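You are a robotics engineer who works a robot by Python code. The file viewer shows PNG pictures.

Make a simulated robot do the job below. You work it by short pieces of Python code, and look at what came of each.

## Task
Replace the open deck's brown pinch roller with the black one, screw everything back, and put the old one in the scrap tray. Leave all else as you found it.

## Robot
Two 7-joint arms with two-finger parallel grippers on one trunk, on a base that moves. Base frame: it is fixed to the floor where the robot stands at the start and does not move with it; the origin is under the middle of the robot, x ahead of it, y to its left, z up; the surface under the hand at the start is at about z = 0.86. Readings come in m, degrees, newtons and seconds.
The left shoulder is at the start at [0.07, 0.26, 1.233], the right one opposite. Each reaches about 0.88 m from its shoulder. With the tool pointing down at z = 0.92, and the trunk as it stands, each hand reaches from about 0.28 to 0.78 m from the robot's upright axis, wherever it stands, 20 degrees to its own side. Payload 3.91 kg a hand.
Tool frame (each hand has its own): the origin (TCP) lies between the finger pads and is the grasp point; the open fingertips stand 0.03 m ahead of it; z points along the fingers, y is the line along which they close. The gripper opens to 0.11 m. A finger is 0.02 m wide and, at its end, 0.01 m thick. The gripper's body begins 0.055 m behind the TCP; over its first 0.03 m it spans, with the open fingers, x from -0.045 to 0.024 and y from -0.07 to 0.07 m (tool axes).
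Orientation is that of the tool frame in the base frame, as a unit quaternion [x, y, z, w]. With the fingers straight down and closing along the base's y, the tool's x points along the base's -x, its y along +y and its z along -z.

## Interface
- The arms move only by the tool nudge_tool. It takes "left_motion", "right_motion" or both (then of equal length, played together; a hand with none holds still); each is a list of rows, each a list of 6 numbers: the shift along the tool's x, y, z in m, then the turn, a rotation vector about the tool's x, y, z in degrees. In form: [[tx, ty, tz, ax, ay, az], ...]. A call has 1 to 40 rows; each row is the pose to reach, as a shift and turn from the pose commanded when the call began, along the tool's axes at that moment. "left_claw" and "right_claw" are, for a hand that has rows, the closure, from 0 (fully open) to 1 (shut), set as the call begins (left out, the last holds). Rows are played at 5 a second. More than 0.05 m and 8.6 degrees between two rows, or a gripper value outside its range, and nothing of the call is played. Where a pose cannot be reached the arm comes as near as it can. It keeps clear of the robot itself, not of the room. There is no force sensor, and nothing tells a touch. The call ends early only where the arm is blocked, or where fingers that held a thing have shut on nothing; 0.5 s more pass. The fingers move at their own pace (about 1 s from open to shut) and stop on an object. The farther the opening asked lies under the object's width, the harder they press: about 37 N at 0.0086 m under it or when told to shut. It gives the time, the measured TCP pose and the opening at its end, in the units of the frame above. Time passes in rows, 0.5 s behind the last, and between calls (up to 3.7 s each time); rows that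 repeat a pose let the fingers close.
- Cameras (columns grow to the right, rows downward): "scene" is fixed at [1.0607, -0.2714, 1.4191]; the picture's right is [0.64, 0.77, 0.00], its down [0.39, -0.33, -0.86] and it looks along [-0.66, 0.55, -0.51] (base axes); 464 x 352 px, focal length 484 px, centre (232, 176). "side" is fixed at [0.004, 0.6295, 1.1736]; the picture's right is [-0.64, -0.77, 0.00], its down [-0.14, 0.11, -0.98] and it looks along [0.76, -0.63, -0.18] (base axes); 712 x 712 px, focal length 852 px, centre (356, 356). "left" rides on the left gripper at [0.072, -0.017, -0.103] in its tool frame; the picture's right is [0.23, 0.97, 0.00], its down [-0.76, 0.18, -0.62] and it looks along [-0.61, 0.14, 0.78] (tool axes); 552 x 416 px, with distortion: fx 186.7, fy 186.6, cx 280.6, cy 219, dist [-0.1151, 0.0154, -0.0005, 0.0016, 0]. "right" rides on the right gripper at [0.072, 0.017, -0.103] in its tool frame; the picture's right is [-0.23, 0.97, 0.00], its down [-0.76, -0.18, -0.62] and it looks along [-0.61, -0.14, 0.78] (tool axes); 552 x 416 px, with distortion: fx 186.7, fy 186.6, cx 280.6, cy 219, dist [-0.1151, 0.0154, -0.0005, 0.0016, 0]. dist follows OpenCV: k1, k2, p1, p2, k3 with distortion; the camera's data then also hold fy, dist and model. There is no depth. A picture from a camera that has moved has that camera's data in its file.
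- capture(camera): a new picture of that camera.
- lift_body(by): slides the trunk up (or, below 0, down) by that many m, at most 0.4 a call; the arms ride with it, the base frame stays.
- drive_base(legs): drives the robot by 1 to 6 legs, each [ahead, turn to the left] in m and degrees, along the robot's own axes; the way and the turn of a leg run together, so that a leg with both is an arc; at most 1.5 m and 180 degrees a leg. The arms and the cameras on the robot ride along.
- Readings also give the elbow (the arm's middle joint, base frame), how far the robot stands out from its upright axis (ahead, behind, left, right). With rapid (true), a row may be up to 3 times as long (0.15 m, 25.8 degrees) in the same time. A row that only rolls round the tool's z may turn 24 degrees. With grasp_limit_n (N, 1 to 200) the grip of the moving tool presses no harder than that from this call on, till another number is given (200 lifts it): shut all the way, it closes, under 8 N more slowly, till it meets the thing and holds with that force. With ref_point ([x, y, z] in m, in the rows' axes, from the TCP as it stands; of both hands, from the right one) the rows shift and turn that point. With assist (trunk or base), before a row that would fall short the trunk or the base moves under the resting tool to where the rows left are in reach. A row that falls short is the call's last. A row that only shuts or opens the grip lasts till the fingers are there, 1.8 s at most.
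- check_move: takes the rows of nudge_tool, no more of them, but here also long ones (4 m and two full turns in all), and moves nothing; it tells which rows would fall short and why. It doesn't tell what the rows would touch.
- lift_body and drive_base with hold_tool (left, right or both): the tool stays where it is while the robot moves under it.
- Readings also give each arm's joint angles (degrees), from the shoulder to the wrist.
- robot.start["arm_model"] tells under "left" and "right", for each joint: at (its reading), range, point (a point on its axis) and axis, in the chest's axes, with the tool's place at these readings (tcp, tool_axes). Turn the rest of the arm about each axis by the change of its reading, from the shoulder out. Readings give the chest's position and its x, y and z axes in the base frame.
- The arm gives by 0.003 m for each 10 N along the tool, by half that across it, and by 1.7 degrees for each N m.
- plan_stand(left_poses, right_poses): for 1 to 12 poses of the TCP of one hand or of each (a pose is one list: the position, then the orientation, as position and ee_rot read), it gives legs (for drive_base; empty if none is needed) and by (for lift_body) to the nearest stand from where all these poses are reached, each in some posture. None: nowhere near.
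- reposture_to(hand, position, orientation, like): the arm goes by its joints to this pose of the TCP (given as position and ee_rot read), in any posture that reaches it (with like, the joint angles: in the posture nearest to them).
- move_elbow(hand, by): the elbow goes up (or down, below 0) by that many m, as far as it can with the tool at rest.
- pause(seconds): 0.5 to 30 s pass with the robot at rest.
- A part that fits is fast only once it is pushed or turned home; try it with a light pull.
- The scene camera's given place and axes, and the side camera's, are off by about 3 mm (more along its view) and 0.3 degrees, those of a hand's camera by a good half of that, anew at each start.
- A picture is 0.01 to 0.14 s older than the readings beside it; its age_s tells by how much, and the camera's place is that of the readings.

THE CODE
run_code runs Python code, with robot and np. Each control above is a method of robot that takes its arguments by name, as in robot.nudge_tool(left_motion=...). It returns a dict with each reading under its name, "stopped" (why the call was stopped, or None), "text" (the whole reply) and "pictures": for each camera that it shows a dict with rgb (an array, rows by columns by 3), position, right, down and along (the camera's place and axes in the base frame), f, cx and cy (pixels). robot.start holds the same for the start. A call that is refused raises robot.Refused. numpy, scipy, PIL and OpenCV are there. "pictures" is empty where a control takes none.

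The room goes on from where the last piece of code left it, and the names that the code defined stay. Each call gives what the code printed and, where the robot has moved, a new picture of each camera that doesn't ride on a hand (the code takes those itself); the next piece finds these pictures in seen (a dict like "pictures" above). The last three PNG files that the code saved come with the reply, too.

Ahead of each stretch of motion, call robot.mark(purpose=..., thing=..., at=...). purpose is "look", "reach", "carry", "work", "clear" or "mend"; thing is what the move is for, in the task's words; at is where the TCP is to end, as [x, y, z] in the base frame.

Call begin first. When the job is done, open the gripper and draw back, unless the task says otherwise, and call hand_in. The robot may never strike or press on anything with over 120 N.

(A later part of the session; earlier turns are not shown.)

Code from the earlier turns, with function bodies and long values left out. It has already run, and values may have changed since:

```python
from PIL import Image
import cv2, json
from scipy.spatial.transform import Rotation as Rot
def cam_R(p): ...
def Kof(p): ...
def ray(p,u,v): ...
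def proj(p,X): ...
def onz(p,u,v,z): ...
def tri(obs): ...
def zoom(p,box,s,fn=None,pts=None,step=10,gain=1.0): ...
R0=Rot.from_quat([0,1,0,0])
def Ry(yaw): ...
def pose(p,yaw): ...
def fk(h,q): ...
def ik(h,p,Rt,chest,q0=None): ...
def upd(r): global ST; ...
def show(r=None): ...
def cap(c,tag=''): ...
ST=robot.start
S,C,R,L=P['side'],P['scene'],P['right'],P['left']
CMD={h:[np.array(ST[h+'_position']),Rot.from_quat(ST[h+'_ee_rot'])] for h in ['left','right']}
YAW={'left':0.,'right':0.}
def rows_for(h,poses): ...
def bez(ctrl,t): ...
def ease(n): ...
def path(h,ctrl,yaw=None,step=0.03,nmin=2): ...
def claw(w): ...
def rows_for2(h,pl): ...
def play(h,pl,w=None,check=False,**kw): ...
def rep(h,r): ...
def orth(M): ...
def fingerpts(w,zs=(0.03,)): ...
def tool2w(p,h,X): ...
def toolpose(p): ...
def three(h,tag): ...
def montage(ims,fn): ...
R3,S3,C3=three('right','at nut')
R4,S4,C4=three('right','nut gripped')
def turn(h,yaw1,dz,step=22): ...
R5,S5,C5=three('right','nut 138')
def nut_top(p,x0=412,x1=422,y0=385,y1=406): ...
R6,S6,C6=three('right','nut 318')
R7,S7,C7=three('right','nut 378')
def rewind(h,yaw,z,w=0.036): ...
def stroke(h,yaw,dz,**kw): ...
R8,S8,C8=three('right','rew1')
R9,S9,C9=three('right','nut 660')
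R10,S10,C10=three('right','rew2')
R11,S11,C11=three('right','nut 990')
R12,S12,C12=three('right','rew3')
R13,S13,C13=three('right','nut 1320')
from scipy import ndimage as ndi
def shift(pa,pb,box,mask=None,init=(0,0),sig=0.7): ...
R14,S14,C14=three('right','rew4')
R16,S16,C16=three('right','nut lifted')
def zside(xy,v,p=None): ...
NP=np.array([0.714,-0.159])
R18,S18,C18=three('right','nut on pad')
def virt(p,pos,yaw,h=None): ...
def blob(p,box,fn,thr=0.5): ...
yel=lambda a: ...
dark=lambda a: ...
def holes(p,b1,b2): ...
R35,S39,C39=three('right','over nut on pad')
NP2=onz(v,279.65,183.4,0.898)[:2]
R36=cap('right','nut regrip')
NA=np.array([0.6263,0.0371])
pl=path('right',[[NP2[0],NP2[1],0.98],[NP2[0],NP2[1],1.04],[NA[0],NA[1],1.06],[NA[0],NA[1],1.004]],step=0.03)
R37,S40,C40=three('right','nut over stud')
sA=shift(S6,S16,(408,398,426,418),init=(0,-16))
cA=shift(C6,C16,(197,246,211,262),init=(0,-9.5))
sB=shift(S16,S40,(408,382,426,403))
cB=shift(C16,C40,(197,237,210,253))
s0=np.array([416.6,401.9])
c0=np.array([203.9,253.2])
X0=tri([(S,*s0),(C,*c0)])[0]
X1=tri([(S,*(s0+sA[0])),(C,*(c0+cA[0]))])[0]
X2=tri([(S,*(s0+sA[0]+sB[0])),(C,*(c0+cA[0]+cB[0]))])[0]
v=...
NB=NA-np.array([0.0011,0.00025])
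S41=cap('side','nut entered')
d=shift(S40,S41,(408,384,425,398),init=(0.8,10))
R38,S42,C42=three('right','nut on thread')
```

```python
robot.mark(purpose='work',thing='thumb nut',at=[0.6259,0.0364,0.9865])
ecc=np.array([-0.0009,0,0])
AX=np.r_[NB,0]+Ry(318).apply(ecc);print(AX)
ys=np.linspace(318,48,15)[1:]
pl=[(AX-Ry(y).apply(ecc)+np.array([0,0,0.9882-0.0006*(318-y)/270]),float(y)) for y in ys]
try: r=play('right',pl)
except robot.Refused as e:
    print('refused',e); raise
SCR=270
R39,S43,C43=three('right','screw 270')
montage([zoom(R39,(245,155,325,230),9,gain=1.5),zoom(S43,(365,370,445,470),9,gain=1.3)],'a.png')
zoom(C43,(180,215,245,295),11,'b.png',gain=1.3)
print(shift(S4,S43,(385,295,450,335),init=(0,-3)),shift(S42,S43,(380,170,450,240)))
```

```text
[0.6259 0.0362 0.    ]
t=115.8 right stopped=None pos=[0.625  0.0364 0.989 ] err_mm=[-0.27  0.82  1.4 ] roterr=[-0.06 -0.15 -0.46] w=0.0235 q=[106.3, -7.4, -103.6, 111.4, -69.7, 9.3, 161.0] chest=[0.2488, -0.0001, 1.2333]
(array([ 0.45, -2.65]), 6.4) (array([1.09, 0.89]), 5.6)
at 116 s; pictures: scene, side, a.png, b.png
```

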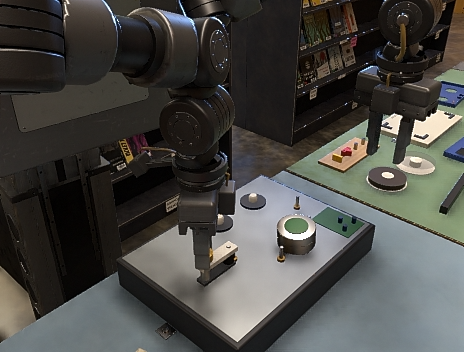

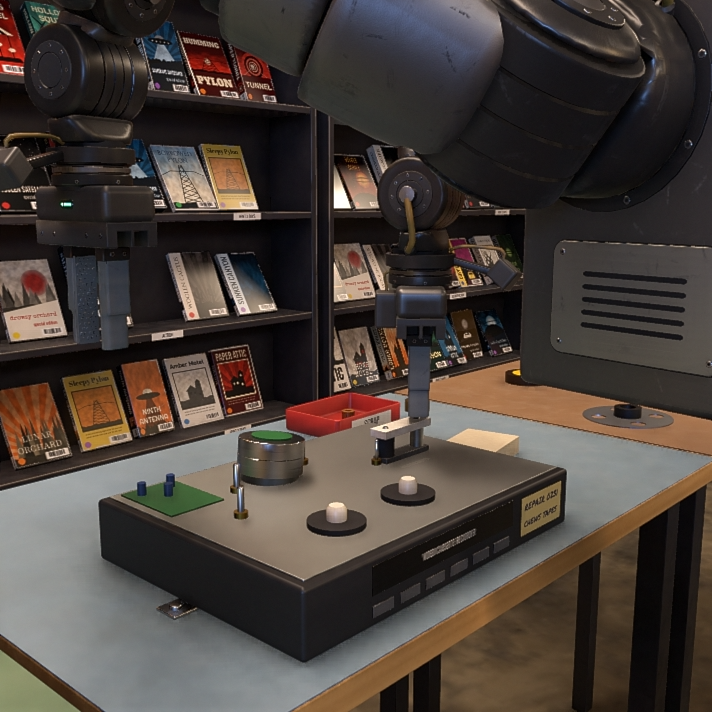

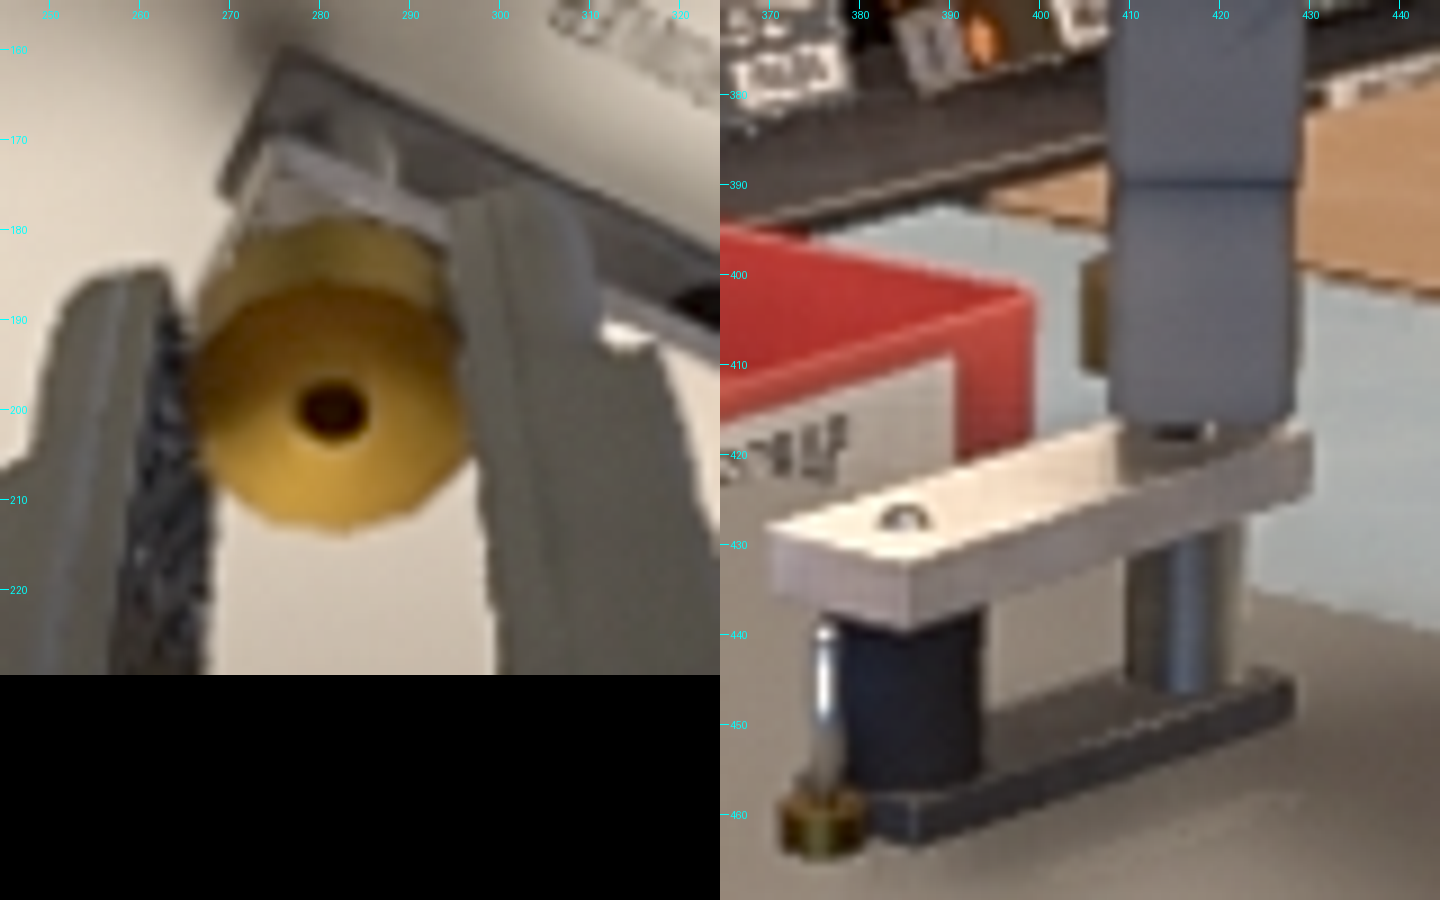

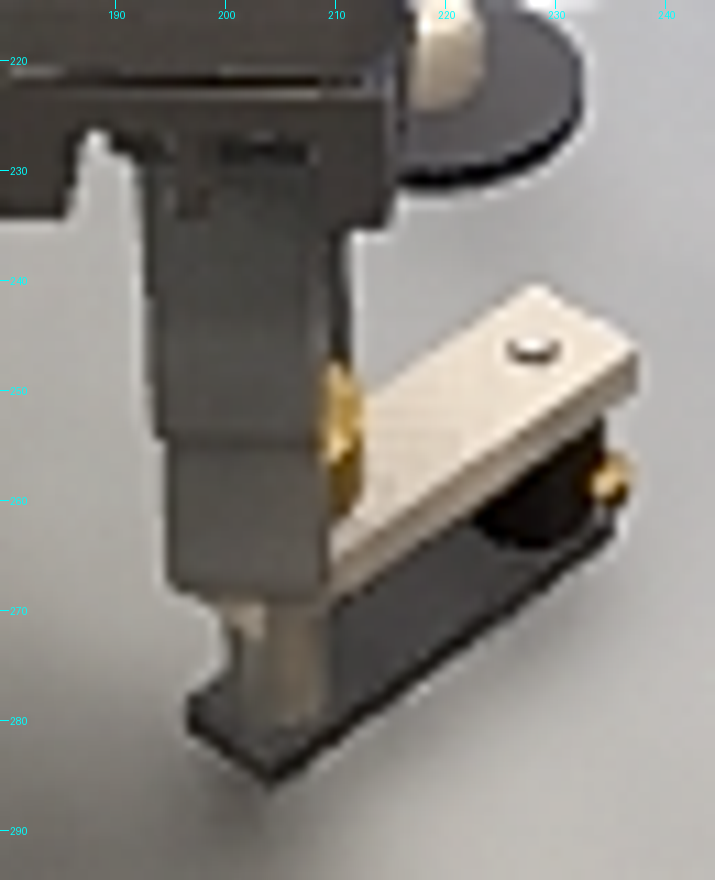

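```python
AXY=np.array([0.6259,0.0364])
def rewind2(yaw,z,w=0.036):
    p0=CMD['right'][0].copy();y0=YAW['right'];p1=np.r_[AXY,z];n=int(np.ceil(abs(yaw-y0)/23.6))
    return play('right',[(p0,y0)]+[(p0+(p1-p0)*i/n,y0+(yaw-y0)*i/n) for i in range(1,n+1)],w=w)
PICS=[]
for k in range(2):
    r=rewind2(378,0.9865+(1440-SCR)/360*0.001)
    a=three('right',f'rew {SCR}')
    print(np.round(a[1]['rgb'][393:405,420:424].mean(1)[:,2]))
    r=stroke('right',48,-0.0013);SCR+=330
    b=three('right',f'screw {SCR}');PICS.append((a,b))
    print(SCR,'hand sank',shift(a[1],b[1],(380,170,450,240)),shift(S43,b[1],(402,394,407,416)))
    if r['stopped']: break
montage([zoom(PICS[-1][0][0],(245,155,325,230),9,gain=1.5),zoom(PICS[-1][1][0],(245,155,325,230),9,gain=1.5)],'a.png')
montage([zoom(PICS[-1][0][1],(365,370,445,470),9,gain=1.3),zoom(PICS[-1][1][1],(365,370,445,470),9,gain=1.3)],'b.png')
```

```text
t=119.7 right stopped=None pos=[0.625  0.036  0.9898] err_mm=[-0.9  -0.4   0.05] roterr=[ 0.02 -0.11  0.3 ] w=0.0362 q=[122.7, -13.8, -122.5, 113.2, -41.6, 15.1, -164.1] chest=[0.249, 0.0005, 1.2337]
[41. 41. 40. 40. 32. 23. 20. 18. 18. 14.  8.  6.]
t=123.8 right stopped=None pos=[0.6266 0.0365 0.9884] err_mm=[ 0.7   0.1  -0.05] roterr=[ 0.2  -0.16 -0.35] w=0.0251 q=[105.0, -7.0, -102.3, 111.0, -71.4, 8.8, 160.3] chest=[0.2489, 0.0006, 1.2338]
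600 hand sank (array([-4.41,  1.05]), 13.4) (array([-0.04,  0.46]), 10.2)
t=127.5 right stopped=None pos=[0.6247 0.0368 0.9876] err_mm=[-1.2   0.4  -1.23] roterr=[ 0.13 -0.1   0.06] w=0.0355 q=[123.0, -14.2, -123.4, 113.5, -40.3, 14.6, -163.4] chest=[0.2511, 0.0001, 1.2338]
[43. 44. 42. 44. 38. 31. 23. 18. 18. 16. 14. 10.]
t=131.6 right stopped=None pos=[0.6263 0.0364 0.9874] err_mm=[ 0.4   0.   -0.13] roterr=[-0.1  -0.05 -0.1 ] w=0.0248 q=[105.1, -7.3, -102.7, 110.9, -71.2, 8.9, 160.1] chest=[0.2499, 0.0002, 1.2331]
930 hand sank (array([-5.48,  1.09]), 16.2) (array([-0.08,  0.84]), 10.8)
at 132 s; pictures: scene, side, a.png, b.png
```

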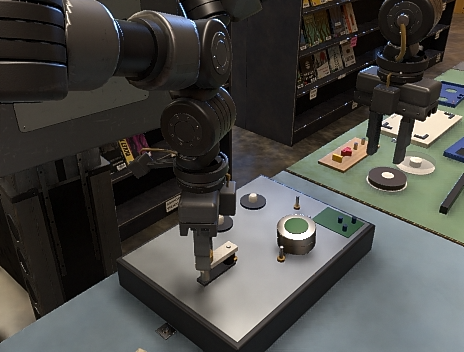

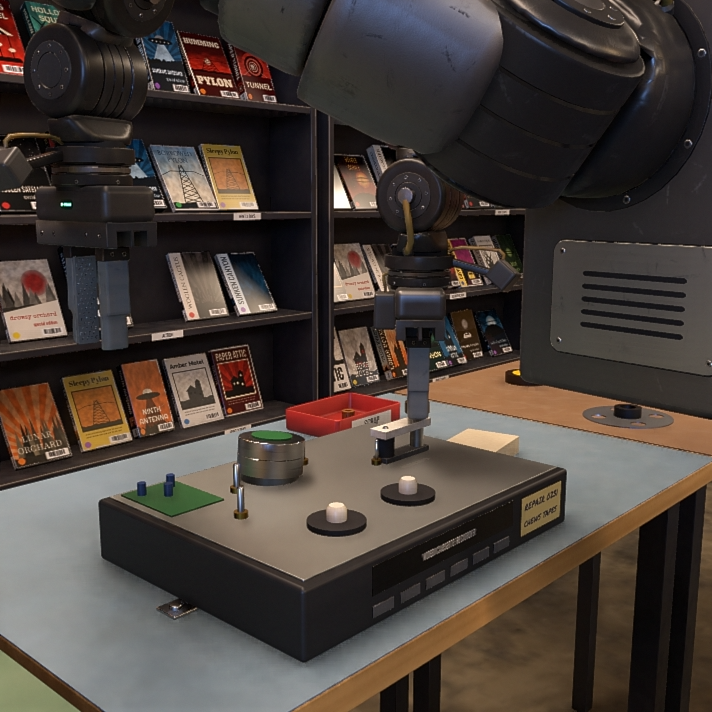

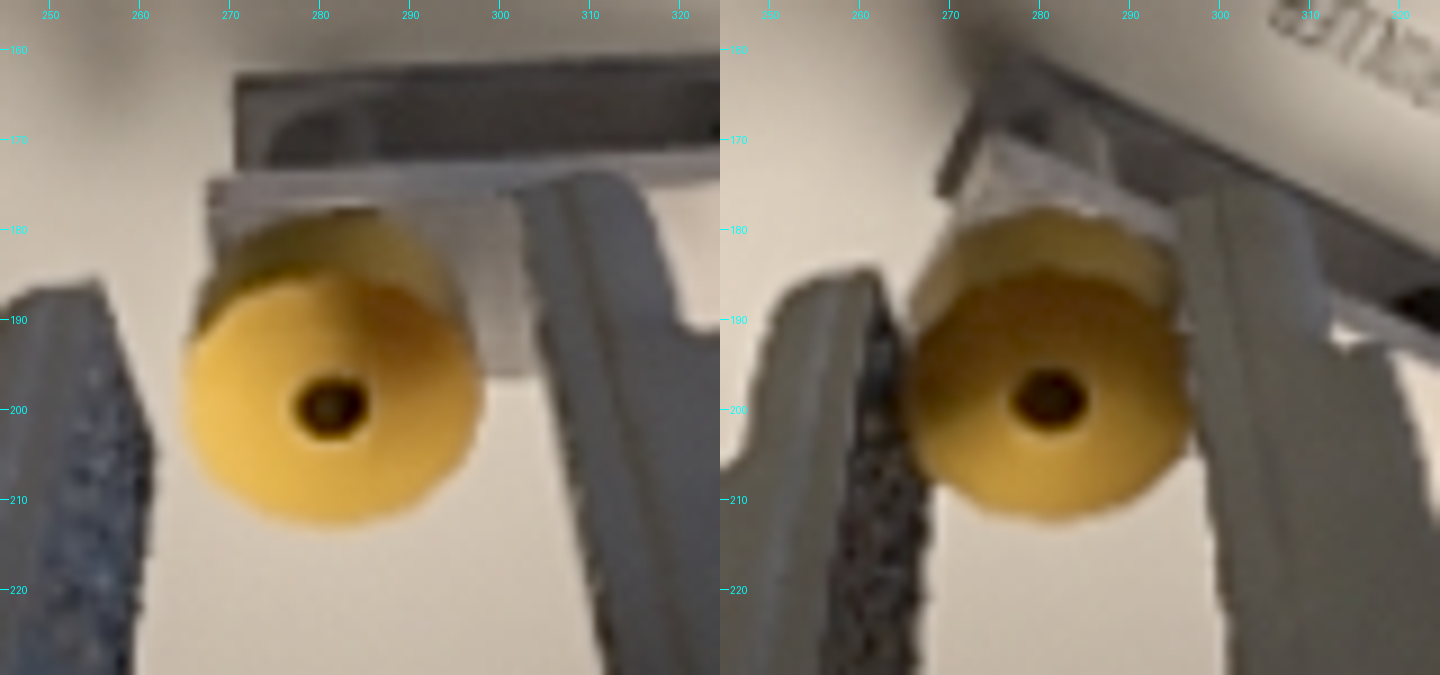

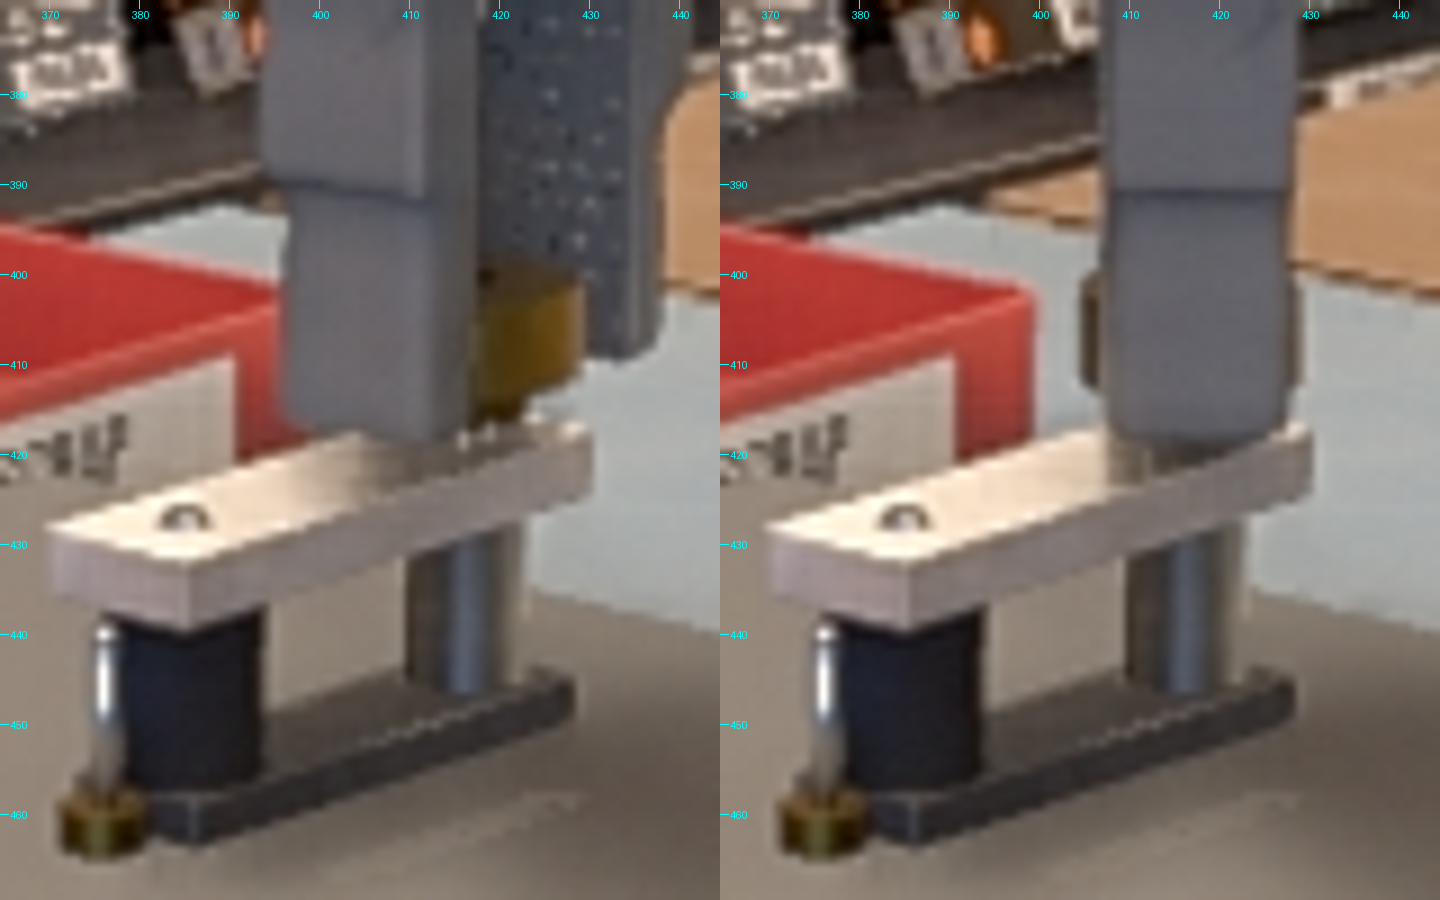

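```python
def phase(p,c=None):
    v=virt(p,[0,0,0.018],0)
    if c is None:
        a=p['rgb'][194:204,276:287].astype(float).sum(2);w=np.clip(np.percentile(a,35)-a,0,None);yy,xx=np.mgrid[194:204,276:287];c=((w*xx).sum()/w.sum(),(w*yy).sum()/w.sum())
    X=onz(v,*c,0);ang=np.radians(np.arange(-42,66,1.5));rr=np.linspace(0.0105,0.0145,41)
    img=p['rgb'].astype(float);s=img[...,2]/(img[...,0]+5)
    rad=[]
    for t in ang:
        uv=proj(v,X+np.c_[rr*np.cos(t),rr*np.sin(t),0*rr]);pr=ndi.map_coordinates(img[...,2],[uv[:,1],uv[:,0]],order=3)
        m=(pr[:4].mean()+pr[-4:].mean())/2;rad.append(np.interp(m,np.maximum.accumulate(pr),rr))
    A=np.c_[np.ones_like(ang),np.cos(ang),np.sin(ang),np.cos(2*ang),np.cos(12*ang),np.sin(12*ang)];k=np.linalg.lstsq(A,np.array(rad),rcond=None)[0]
    return round(np.degrees(np.arctan2(k[5],k[4]))/12%30,1),round(np.hypot(k[4],k[5])*1000,2)
for p in [R3,R4,R5,R7,R8,R9,R10,R11,R12,R13,R14,R39]+[x[0] for ab in PICS for x in ab]: print(p['tag'],phase(p),p['right_w'])
r=rewind2(378,0.9865+(1440-SCR)/360*0.001)
a=three('right',f'rew {SCR}')
r=stroke('right',48,-0.0013);SCR+=330
b=three('right',f'screw {SCR}');PICS.append((a,b))
print(phase(a[0]),phase(b[0]))
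for s in [S7,S9,S11]+[x[0][1] for x in PICS]: print(s['tag'],np.round(s['rgb'][395:405,421:425].mean(1)[:,2]),shift(S7,s,(421,398,430,415)))
montage([zoom(R4,(245,155,325,230),9,gain=1.5),zoom(b[0],(245,155,325,230),9,gain=1.5)],'a.png')
montage([zoom(S4,(365,370,445,470),9,gain=1.3),zoom(b[1],(365,370,445,470),9,gain=1.3)],'b.png')
```

```text
at nut (np.float64(21.7), np.float64(0.14)) 0.0354
nut gripped (np.float64(19.9), np.float64(0.18)) 0.025
nut 138 (np.float64(8.5), np.float64(0.78)) 0.0249
nut 378 (np.float64(18.8), np.float64(0.23)) 0.0249
rew1 (np.float64(19.3), np.float64(0.11)) 0.0361
nut 660 (np.float64(15.2), np.float64(0.19)) 0.0232
rew2 (np.float64(20.8), np.float64(0.13)) 0.0363
nut 990 (np.float64(17.1), np.float64(0.22)) 0.0247
rew3 (np.float64(18.9), np.float64(0.21)) 0.0353
nut 1320 (np.float64(18.6), np.float64(0.24)) 0.0246
rew4 (np.float64(20.1), np.float64(0.12)) 0.0358
screw 270 (np.float64(20.9), np.float64(0.15)) 0.0235
rew 270 (np.float64(19.3), np.float64(0.12)) 0.0362
screw 600 (np.float64(19.1), np.float64(0.16)) 0.0251
rew 600 (np.float64(18.7), np.float64(0.1)) 0.0355
screw 930 (np.float64(16.2), np.float64(0.12)) 0.0248
t=135.5 right stopped=None pos=[0.6259 0.0357 0.9877] err_mm=[ 0.   -0.7  -0.22] roterr=[ 0.15 -0.21 -0.05] w=0.0354 q=[121.2, -13.4, -121.6, 113.1, -43.5, 14.2, -164.3] chest=[0.2499, -0.0003, 1.2333]
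t=139.7 right stopped=None pos=[0.6254 0.036  0.9873] err_mm=[-0.5  -0.4   0.68] roterr=[-0.21 -0.09 -0.1 ] w=0.0237 q=[105.6, -7.5, -103.5, 111.0, -70.2, 9.0, 160.3] chest=[0.25, -0.0003, 1.233]
(np.float64(19.7), np.float64(0.12)) (np.float64(19.3), np.float64(0.07))
nut 378 [49. 49. 50. 50. 43. 26. 21. 19. 15. 12.] (array([-0.,  0.]), 0.0)
nut 660 [45. 46. 47. 48. 27. 20. 16. 15. 10. 14.] (array([ 0.14, -1.04]), 3.6)
nut 990 [48. 53. 52. 30. 22. 20. 17. 13. 14. 10.] (array([ 0.17, -1.97]), 5.6)
rew 270 [42. 42. 35. 24. 20. 19. 16. 14.  9.  6.] (array([-0.09, -2.46]), 5.1)
rew 600 [44. 46. 40. 34. 24. 20. 18. 16. 13. 10.] (array([-0.18, -1.54]), 4.1)
rew 930 [47. 50. 54. 46. 33. 24. 20. 18. 16. 14.] (array([-0.27, -0.43]), 3.5)
at 140 s; pictures: scene, side, a.png, b.png
```

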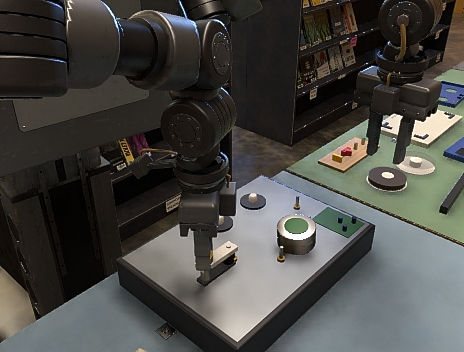

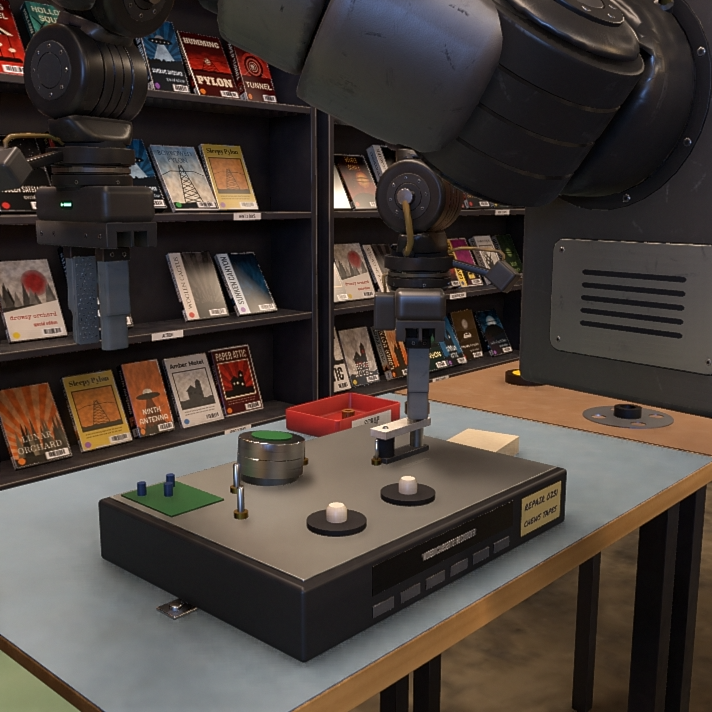

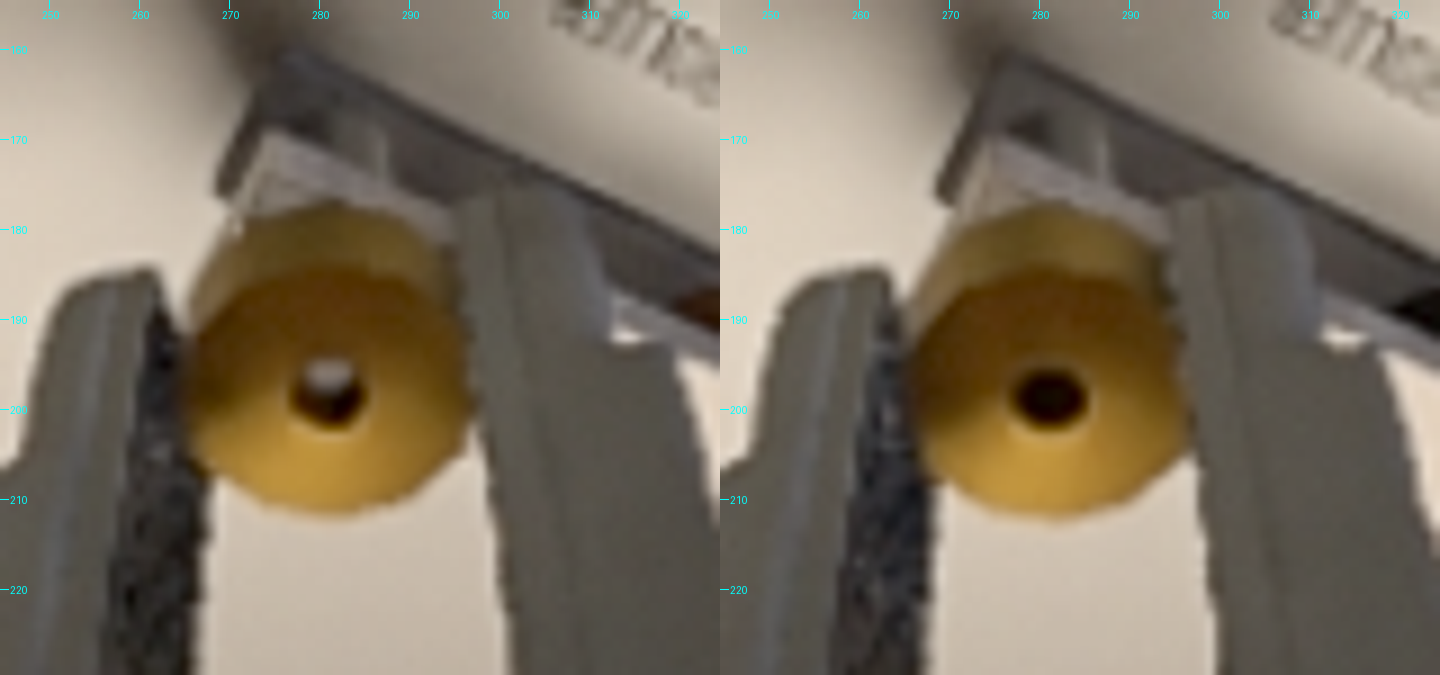

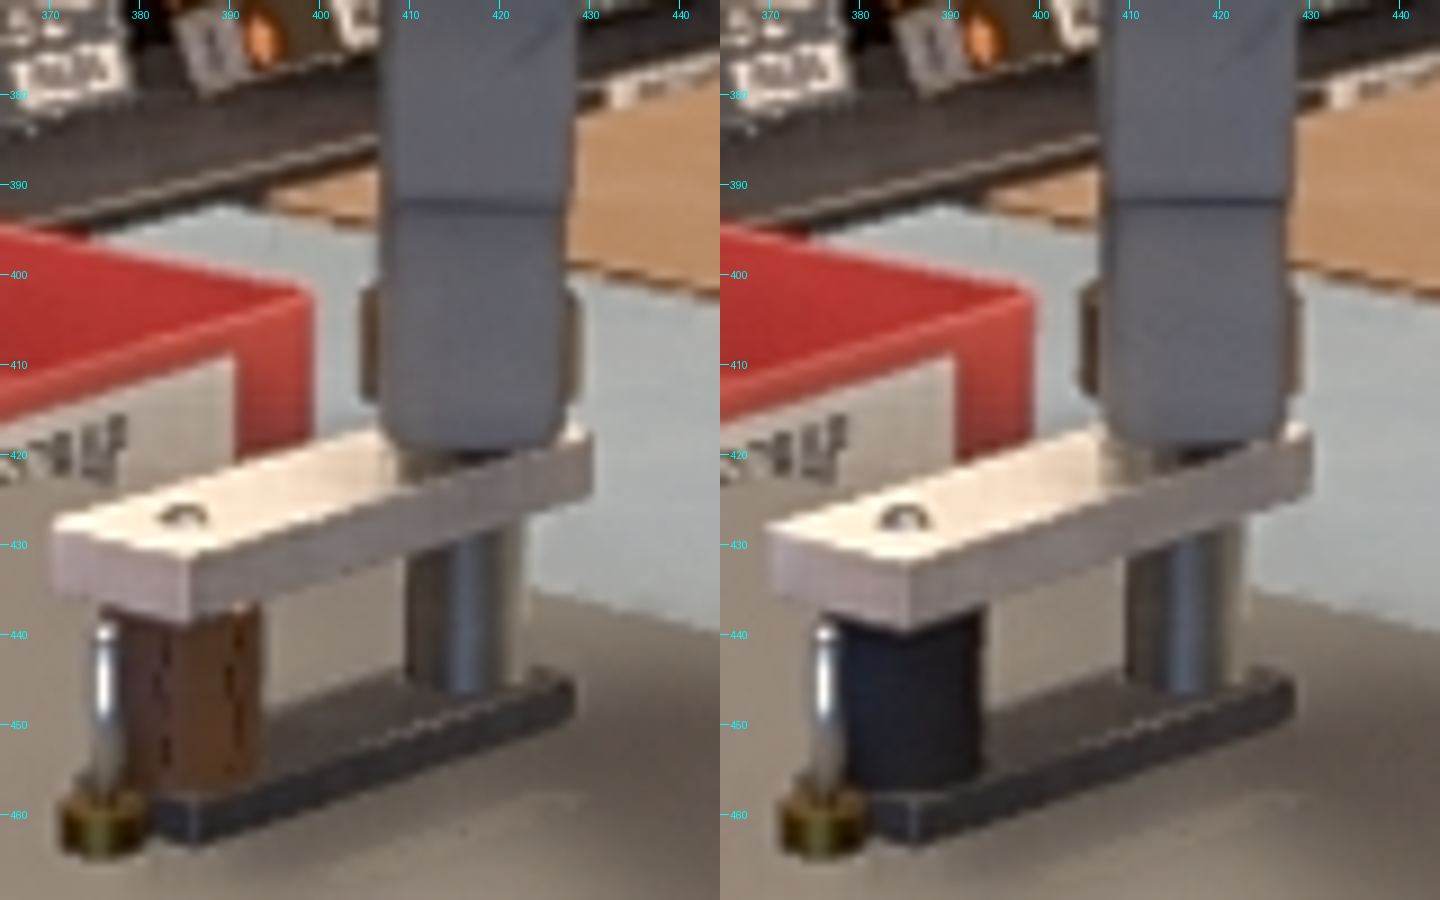

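```python
r=rewind2(318,0.9870)
a=three('right',f'rew {SCR}')
print('vs start',shift(S,a[1],(404,398,430,416)))
r=stroke('right',138,-0.0008);SCR+=180
b=three('right',f'screw {SCR}');PICS.append((a,b))
print('nut vs start',shift(S,b[1],(408,398,426,420)),'plate end vs start',shift(S,b[1],(368,420,400,434)),shift(S,a[1],(368,420,400,434)))
print((Rot.from_matrix(toolpose(b[0])[1])*R0.inv()).as_euler('ZYX',degrees=True))
montage([zoom(R5,(245,155,325,230),9,gain=1.2),zoom(b[0],(245,155,325,230),9,gain=1.2)],'a.png')
montage([zoom(S,(365,380,440,470),10,gain=1.3),zoom(b[1],(365,380,440,470),10,gain=1.3)],'b.png')
```

```text
t=143.3 right stopped=None pos=[0.6261 0.0362 0.987 ] err_mm=[ 0.2 -0.2  0. ] roterr=[-0.02 -0.36  0.31] w=0.0363 q=[120.7, -13.1, -120.9, 113.3, -44.4, 13.8, -104.6] chest=[0.2495, 0.0001, 1.233]
vs start (array([ 0.17, -0.35]), 9.6)
t=146.3 right stopped=None pos=[0.6262 0.0378 0.9863] err_mm=[0.3 1.4 0.1] roterr=[-0.3  -0.13  0.06] w=0.0234 q=[109.2, -8.5, -107.8, 111.3, -64.3, 10.5, 71.2] chest=[0.2495, -0.0003, 1.233]
nut vs start (array([0.28, 0.08]), 8.2) plate end vs start (array([-0.31, -0.06]), 15.0) (array([-0.29,  0.32]), 14.3)
[138.0611   0.125    0.2163]
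at 146 s; pictures: scene, side, a.png, b.png
```

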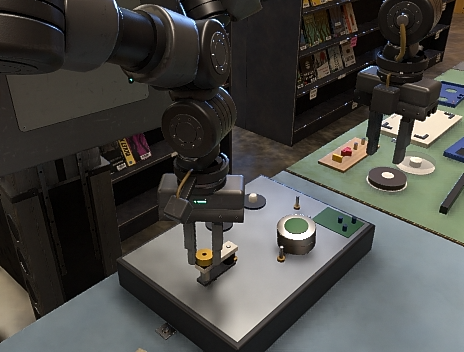

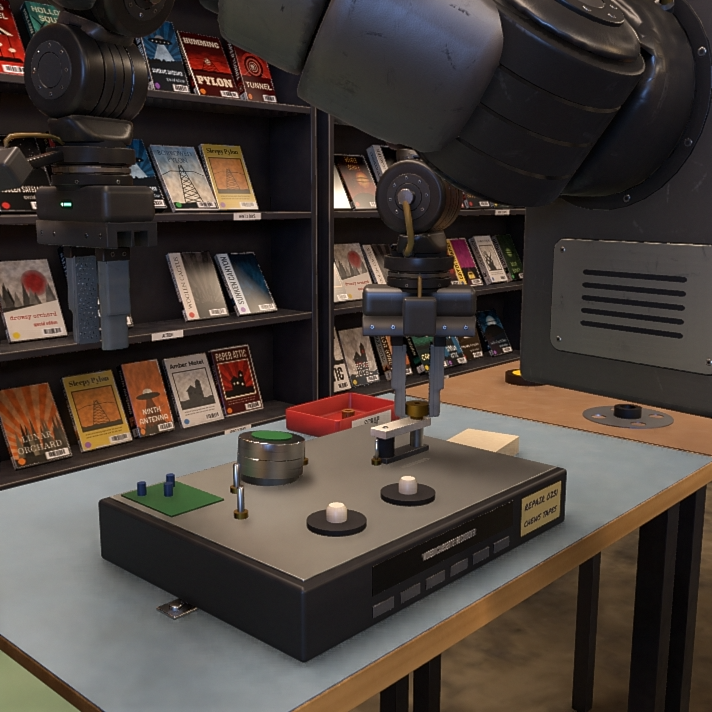

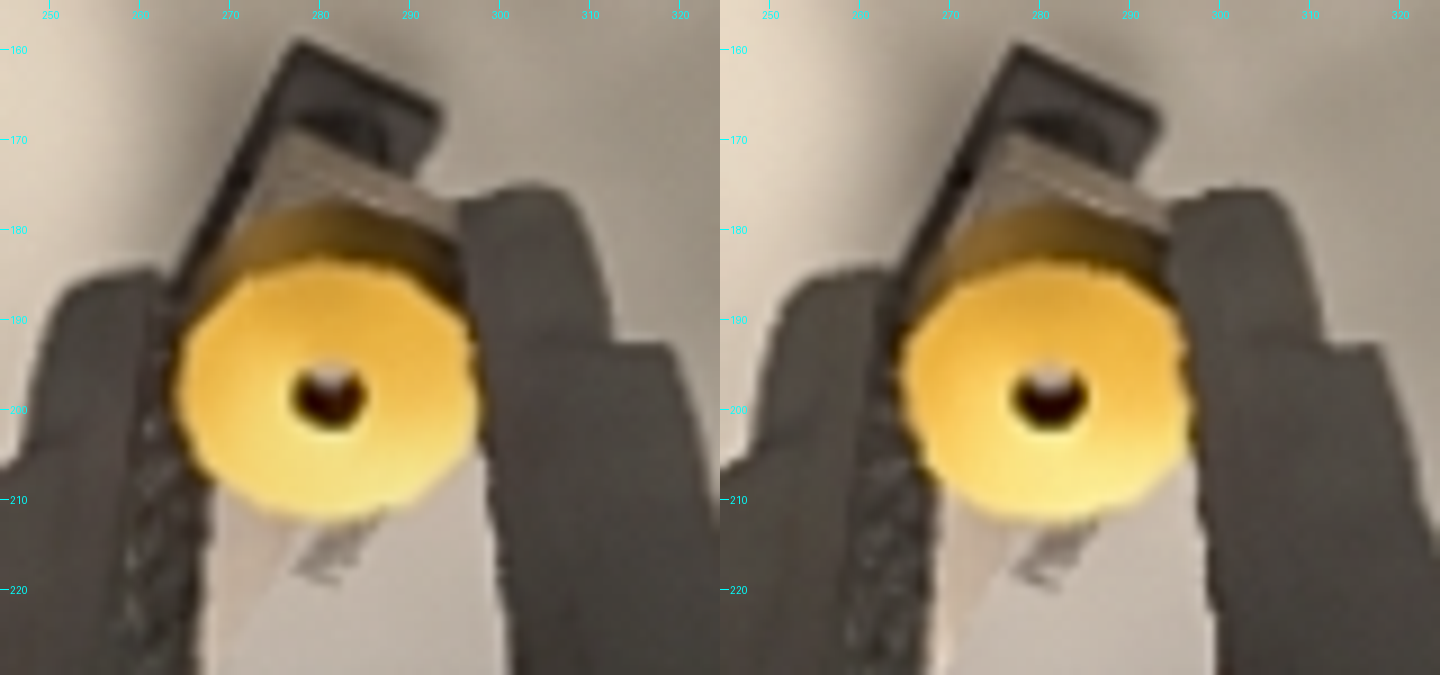

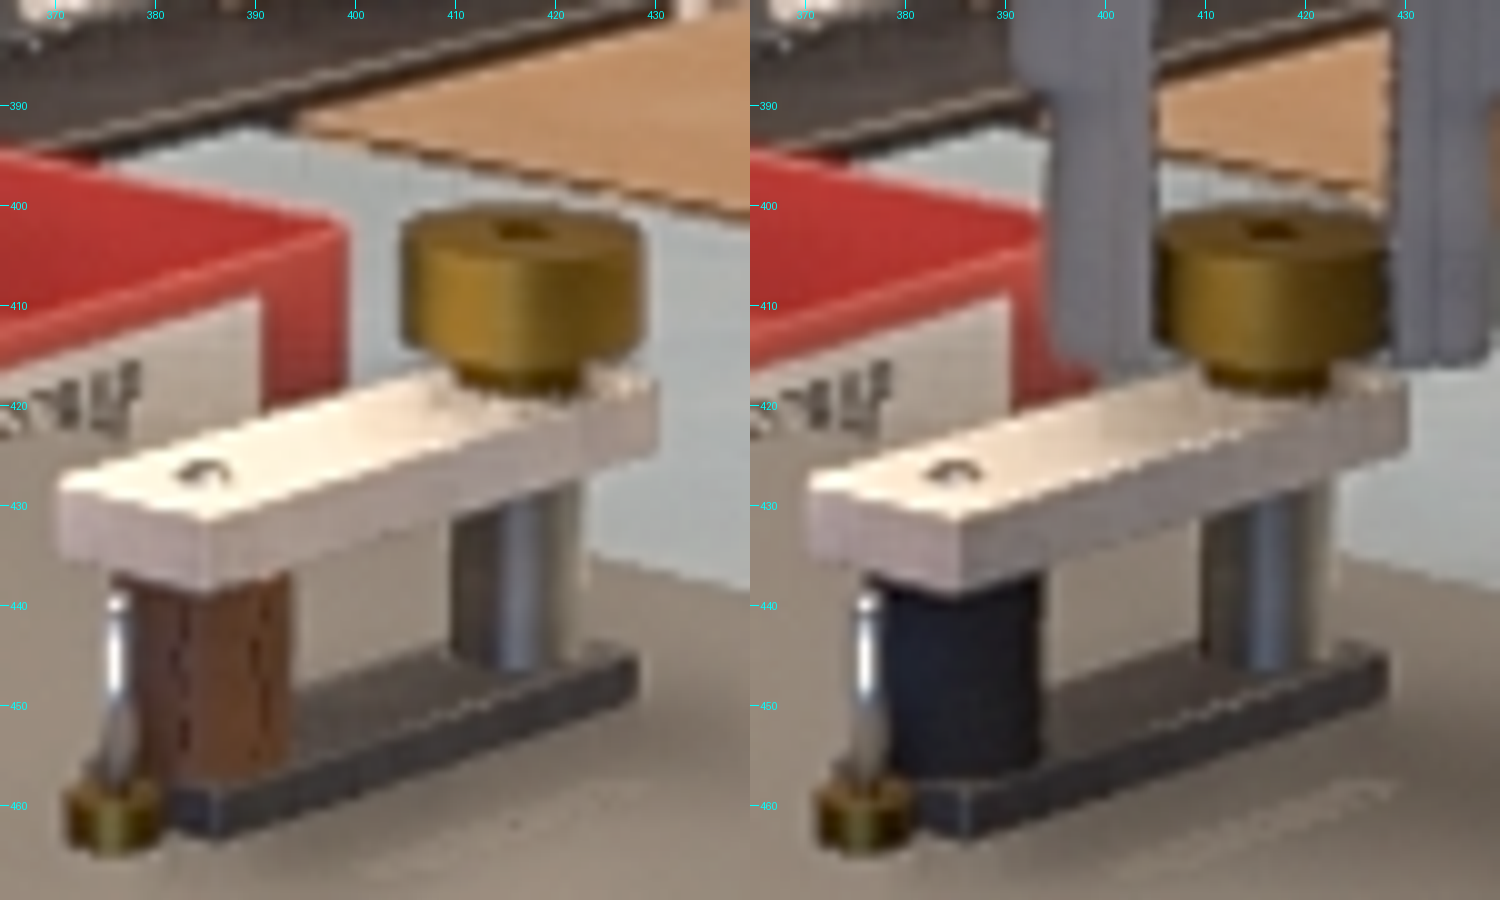

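```python
def rect(p,n=241,half=0.018):
    v=virt(p,[0,0,0.018],0);X=onz(v,281,198.6,0);g=np.linspace(-half,half,n);xx,yy=np.meshgrid(g,g)
    uv=proj(v,X+np.c_[yy.ravel(),xx.ravel(),0*xx.ravel()]).astype(np.float32)
    return Image.fromarray(cv2.remap(p['rgb'],uv[:,0].reshape(n,n),uv[:,1].reshape(n,n),cv2.INTER_CUBIC)).resize((n*2,n*2),Image.BICUBIC)
def phase2(p):
    v=virt(p,[0,0,0.018],0);X=onz(v,281,198.6,0);ang=np.radians(np.arange(125,238,1.5));rr=np.linspace(0.0105,0.0150,46)
    img=p['rgb'].astype(float)[...,0];rad=[]
    for t in ang:
        uv=proj(v,X+np.c_[rr*np.cos(t),rr*np.sin(t),0*rr]);pr=ndi.map_coordinates(img,[uv[:,1],uv[:,0]],order=3);g=np.gradient(pr)**4;rad.append((g*rr).sum()/g.sum())
    A=np.c_[np.ones_like(ang),np.cos(ang),np.sin(ang),np.cos(12*ang),np.sin(12*ang)];k=np.linalg.lstsq(A,np.array(rad),rcond=None)[0]
    return round(np.degrees(np.arctan2(k[4],k[3]))/12%30,1),round(np.hypot(k[3],k[4])*1000,2)
r=play('right',turn('right',118,0,7));SCR+=20
c=three('right',f'screw {SCR}')
print((Rot.from_matrix(toolpose(c[0])[1])*R0.inv()).as_euler('ZYX',degrees=True),phase2(R5),phase2(b[0]),phase2(c[0]))
montage([rect(R5),rect(b[0]),rect(c[0])],'a.png')
montage([zoom(S,(365,380,440,470),10,gain=1.3),zoom(c[1],(365,380,440,470),10,gain=1.3)],'b.png')
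```

```text
t=147.3 right stopped=None pos=[0.6261 0.0378 0.9862] err_mm=[0.2 1.4 0. ] roterr=[-0.02 -0.26  0.31] w=0.0235 q=[107.7, -7.9, -106.0, 111.4, -66.6, 9.6, 90.4] chest=[0.2499, -0.0001, 1.233]
[118.6001   0.0075  -0.112 ] (np.float64(19.7), np.float64(0.17)) (np.float64(22.0), np.float64(0.12)) (np.float64(4.7), np.float64(0.39))
at 147 s; pictures: scene, side, a.png, b.png
```

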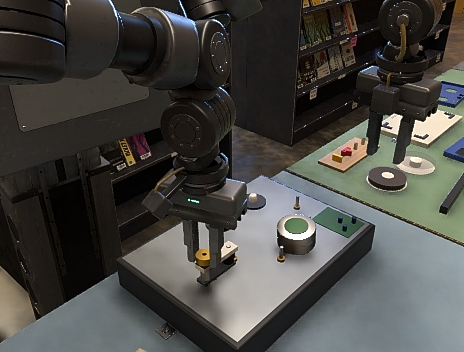

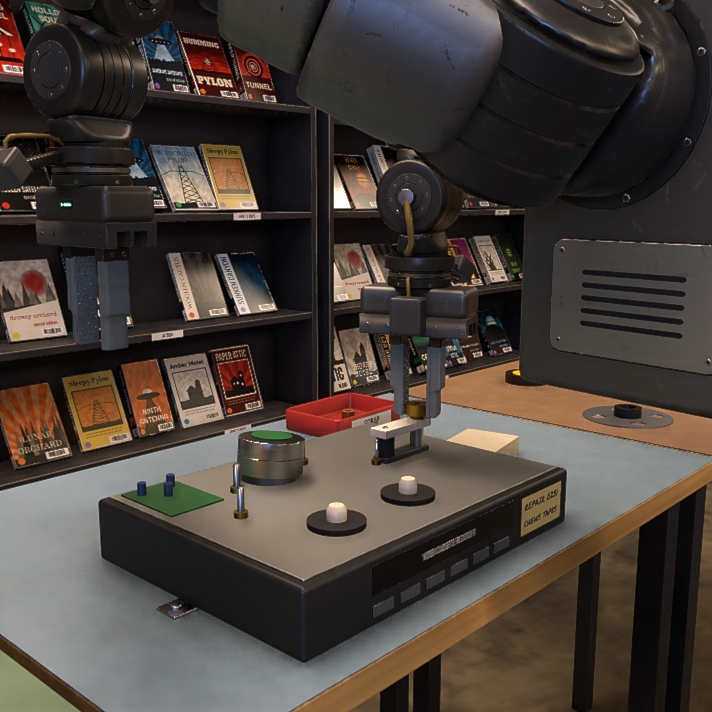

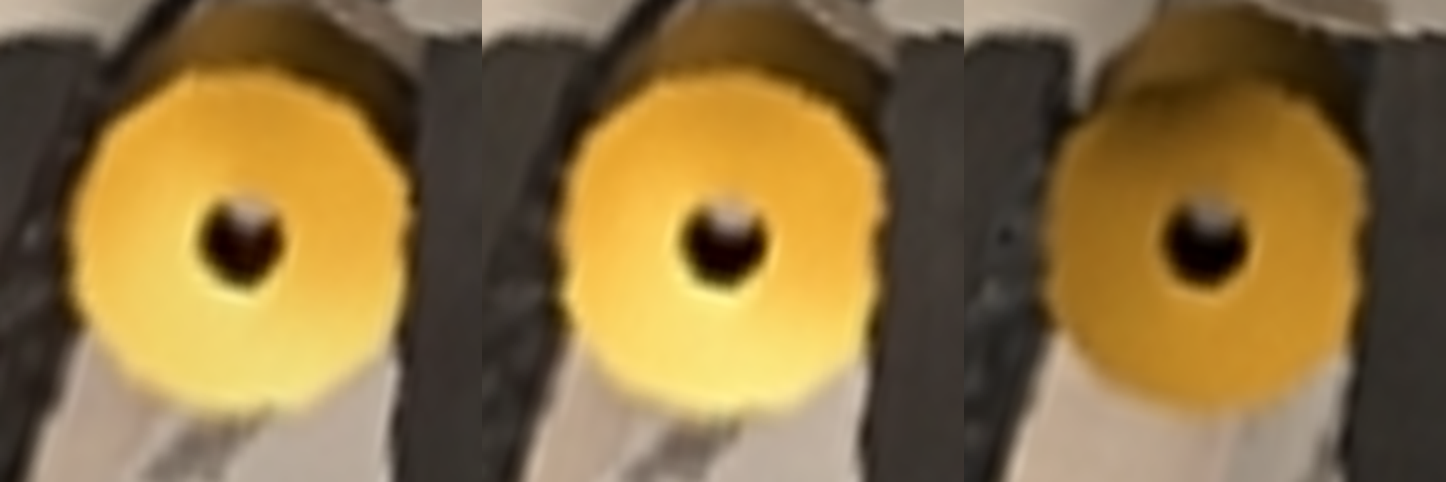

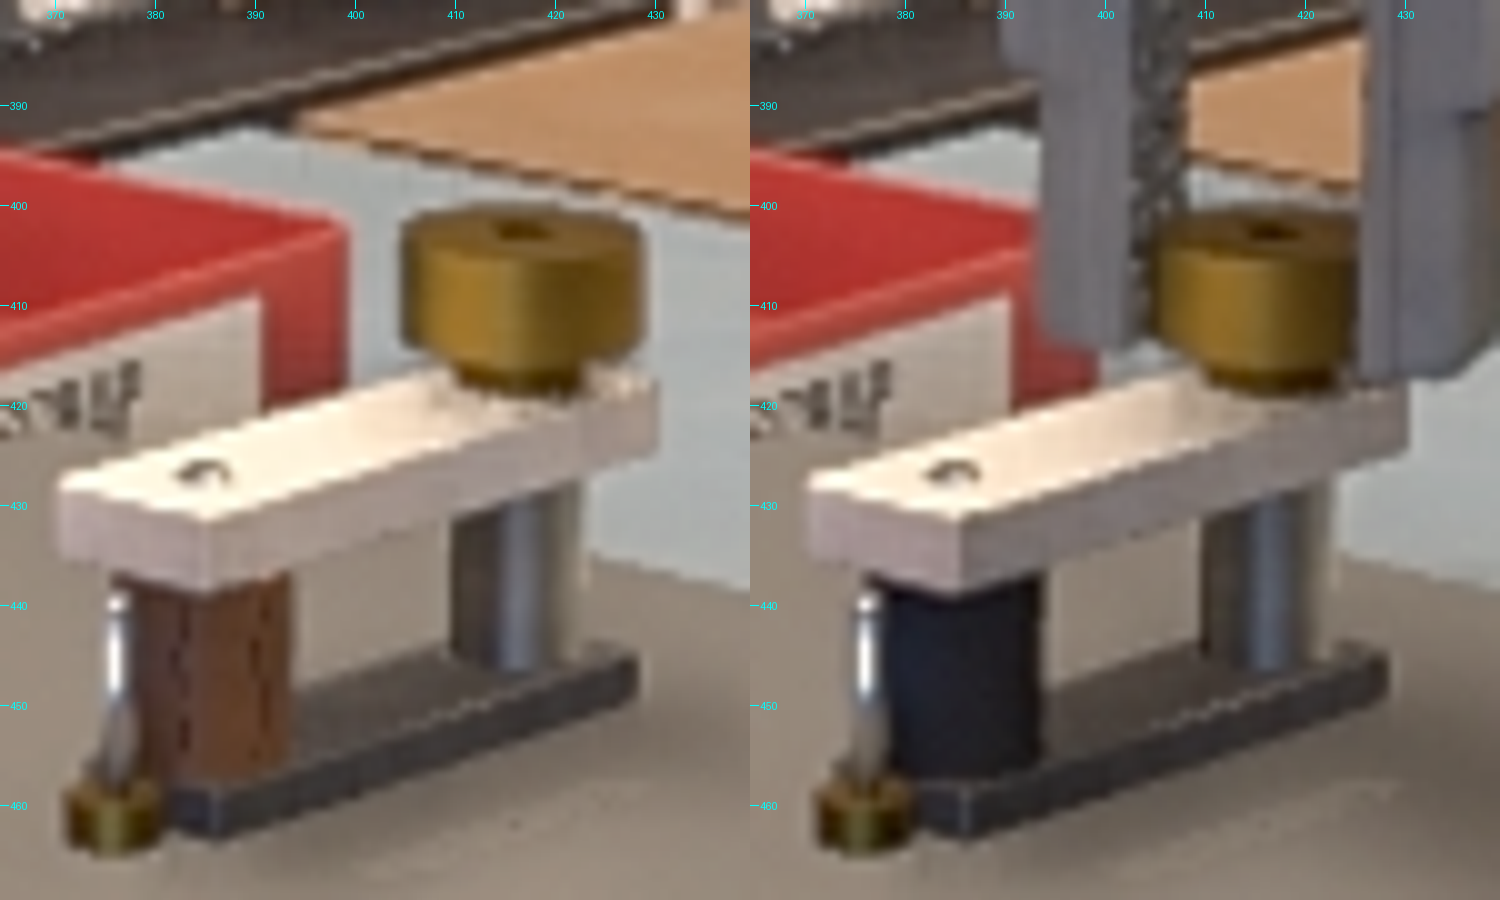

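```python
r=play('right',turn('right',103,0,5));SCR+=15
d=three('right',f'screw {SCR}')
print((Rot.from_matrix(toolpose(d[0])[1])*R0.inv()).as_euler('ZYX',degrees=True),phase2(d[0]),phase(c[0]),phase(d[0]))
montage([rect(b[0]),rect(c[0]),rect(d[0])],'a.png')
montage([zoom(S,(365,380,440,470),10,gain=1.3),zoom(d[1],(365,380,440,470),10,gain=1.3)],'b.png')
```

```text
t=148.2 right stopped=None pos=[0.6261 0.038  0.9862] err_mm=[0.2 1.6 0. ] roterr=[ 0.02 -0.16  0.9 ] w=0.0237 q=[106.6, -7.7, -104.7, 111.2, -68.5, 9.2, 104.6] chest=[0.25, 0.0, 1.233]
[103.9814   0.0736  -0.1244] (np.float64(3.9), np.float64(0.37)) (np.float64(3.8), np.float64(0.02)) (np.float64(16.0), np.float64(0.08))
at 148 s; pictures: scene, side, a.png, b.png
```

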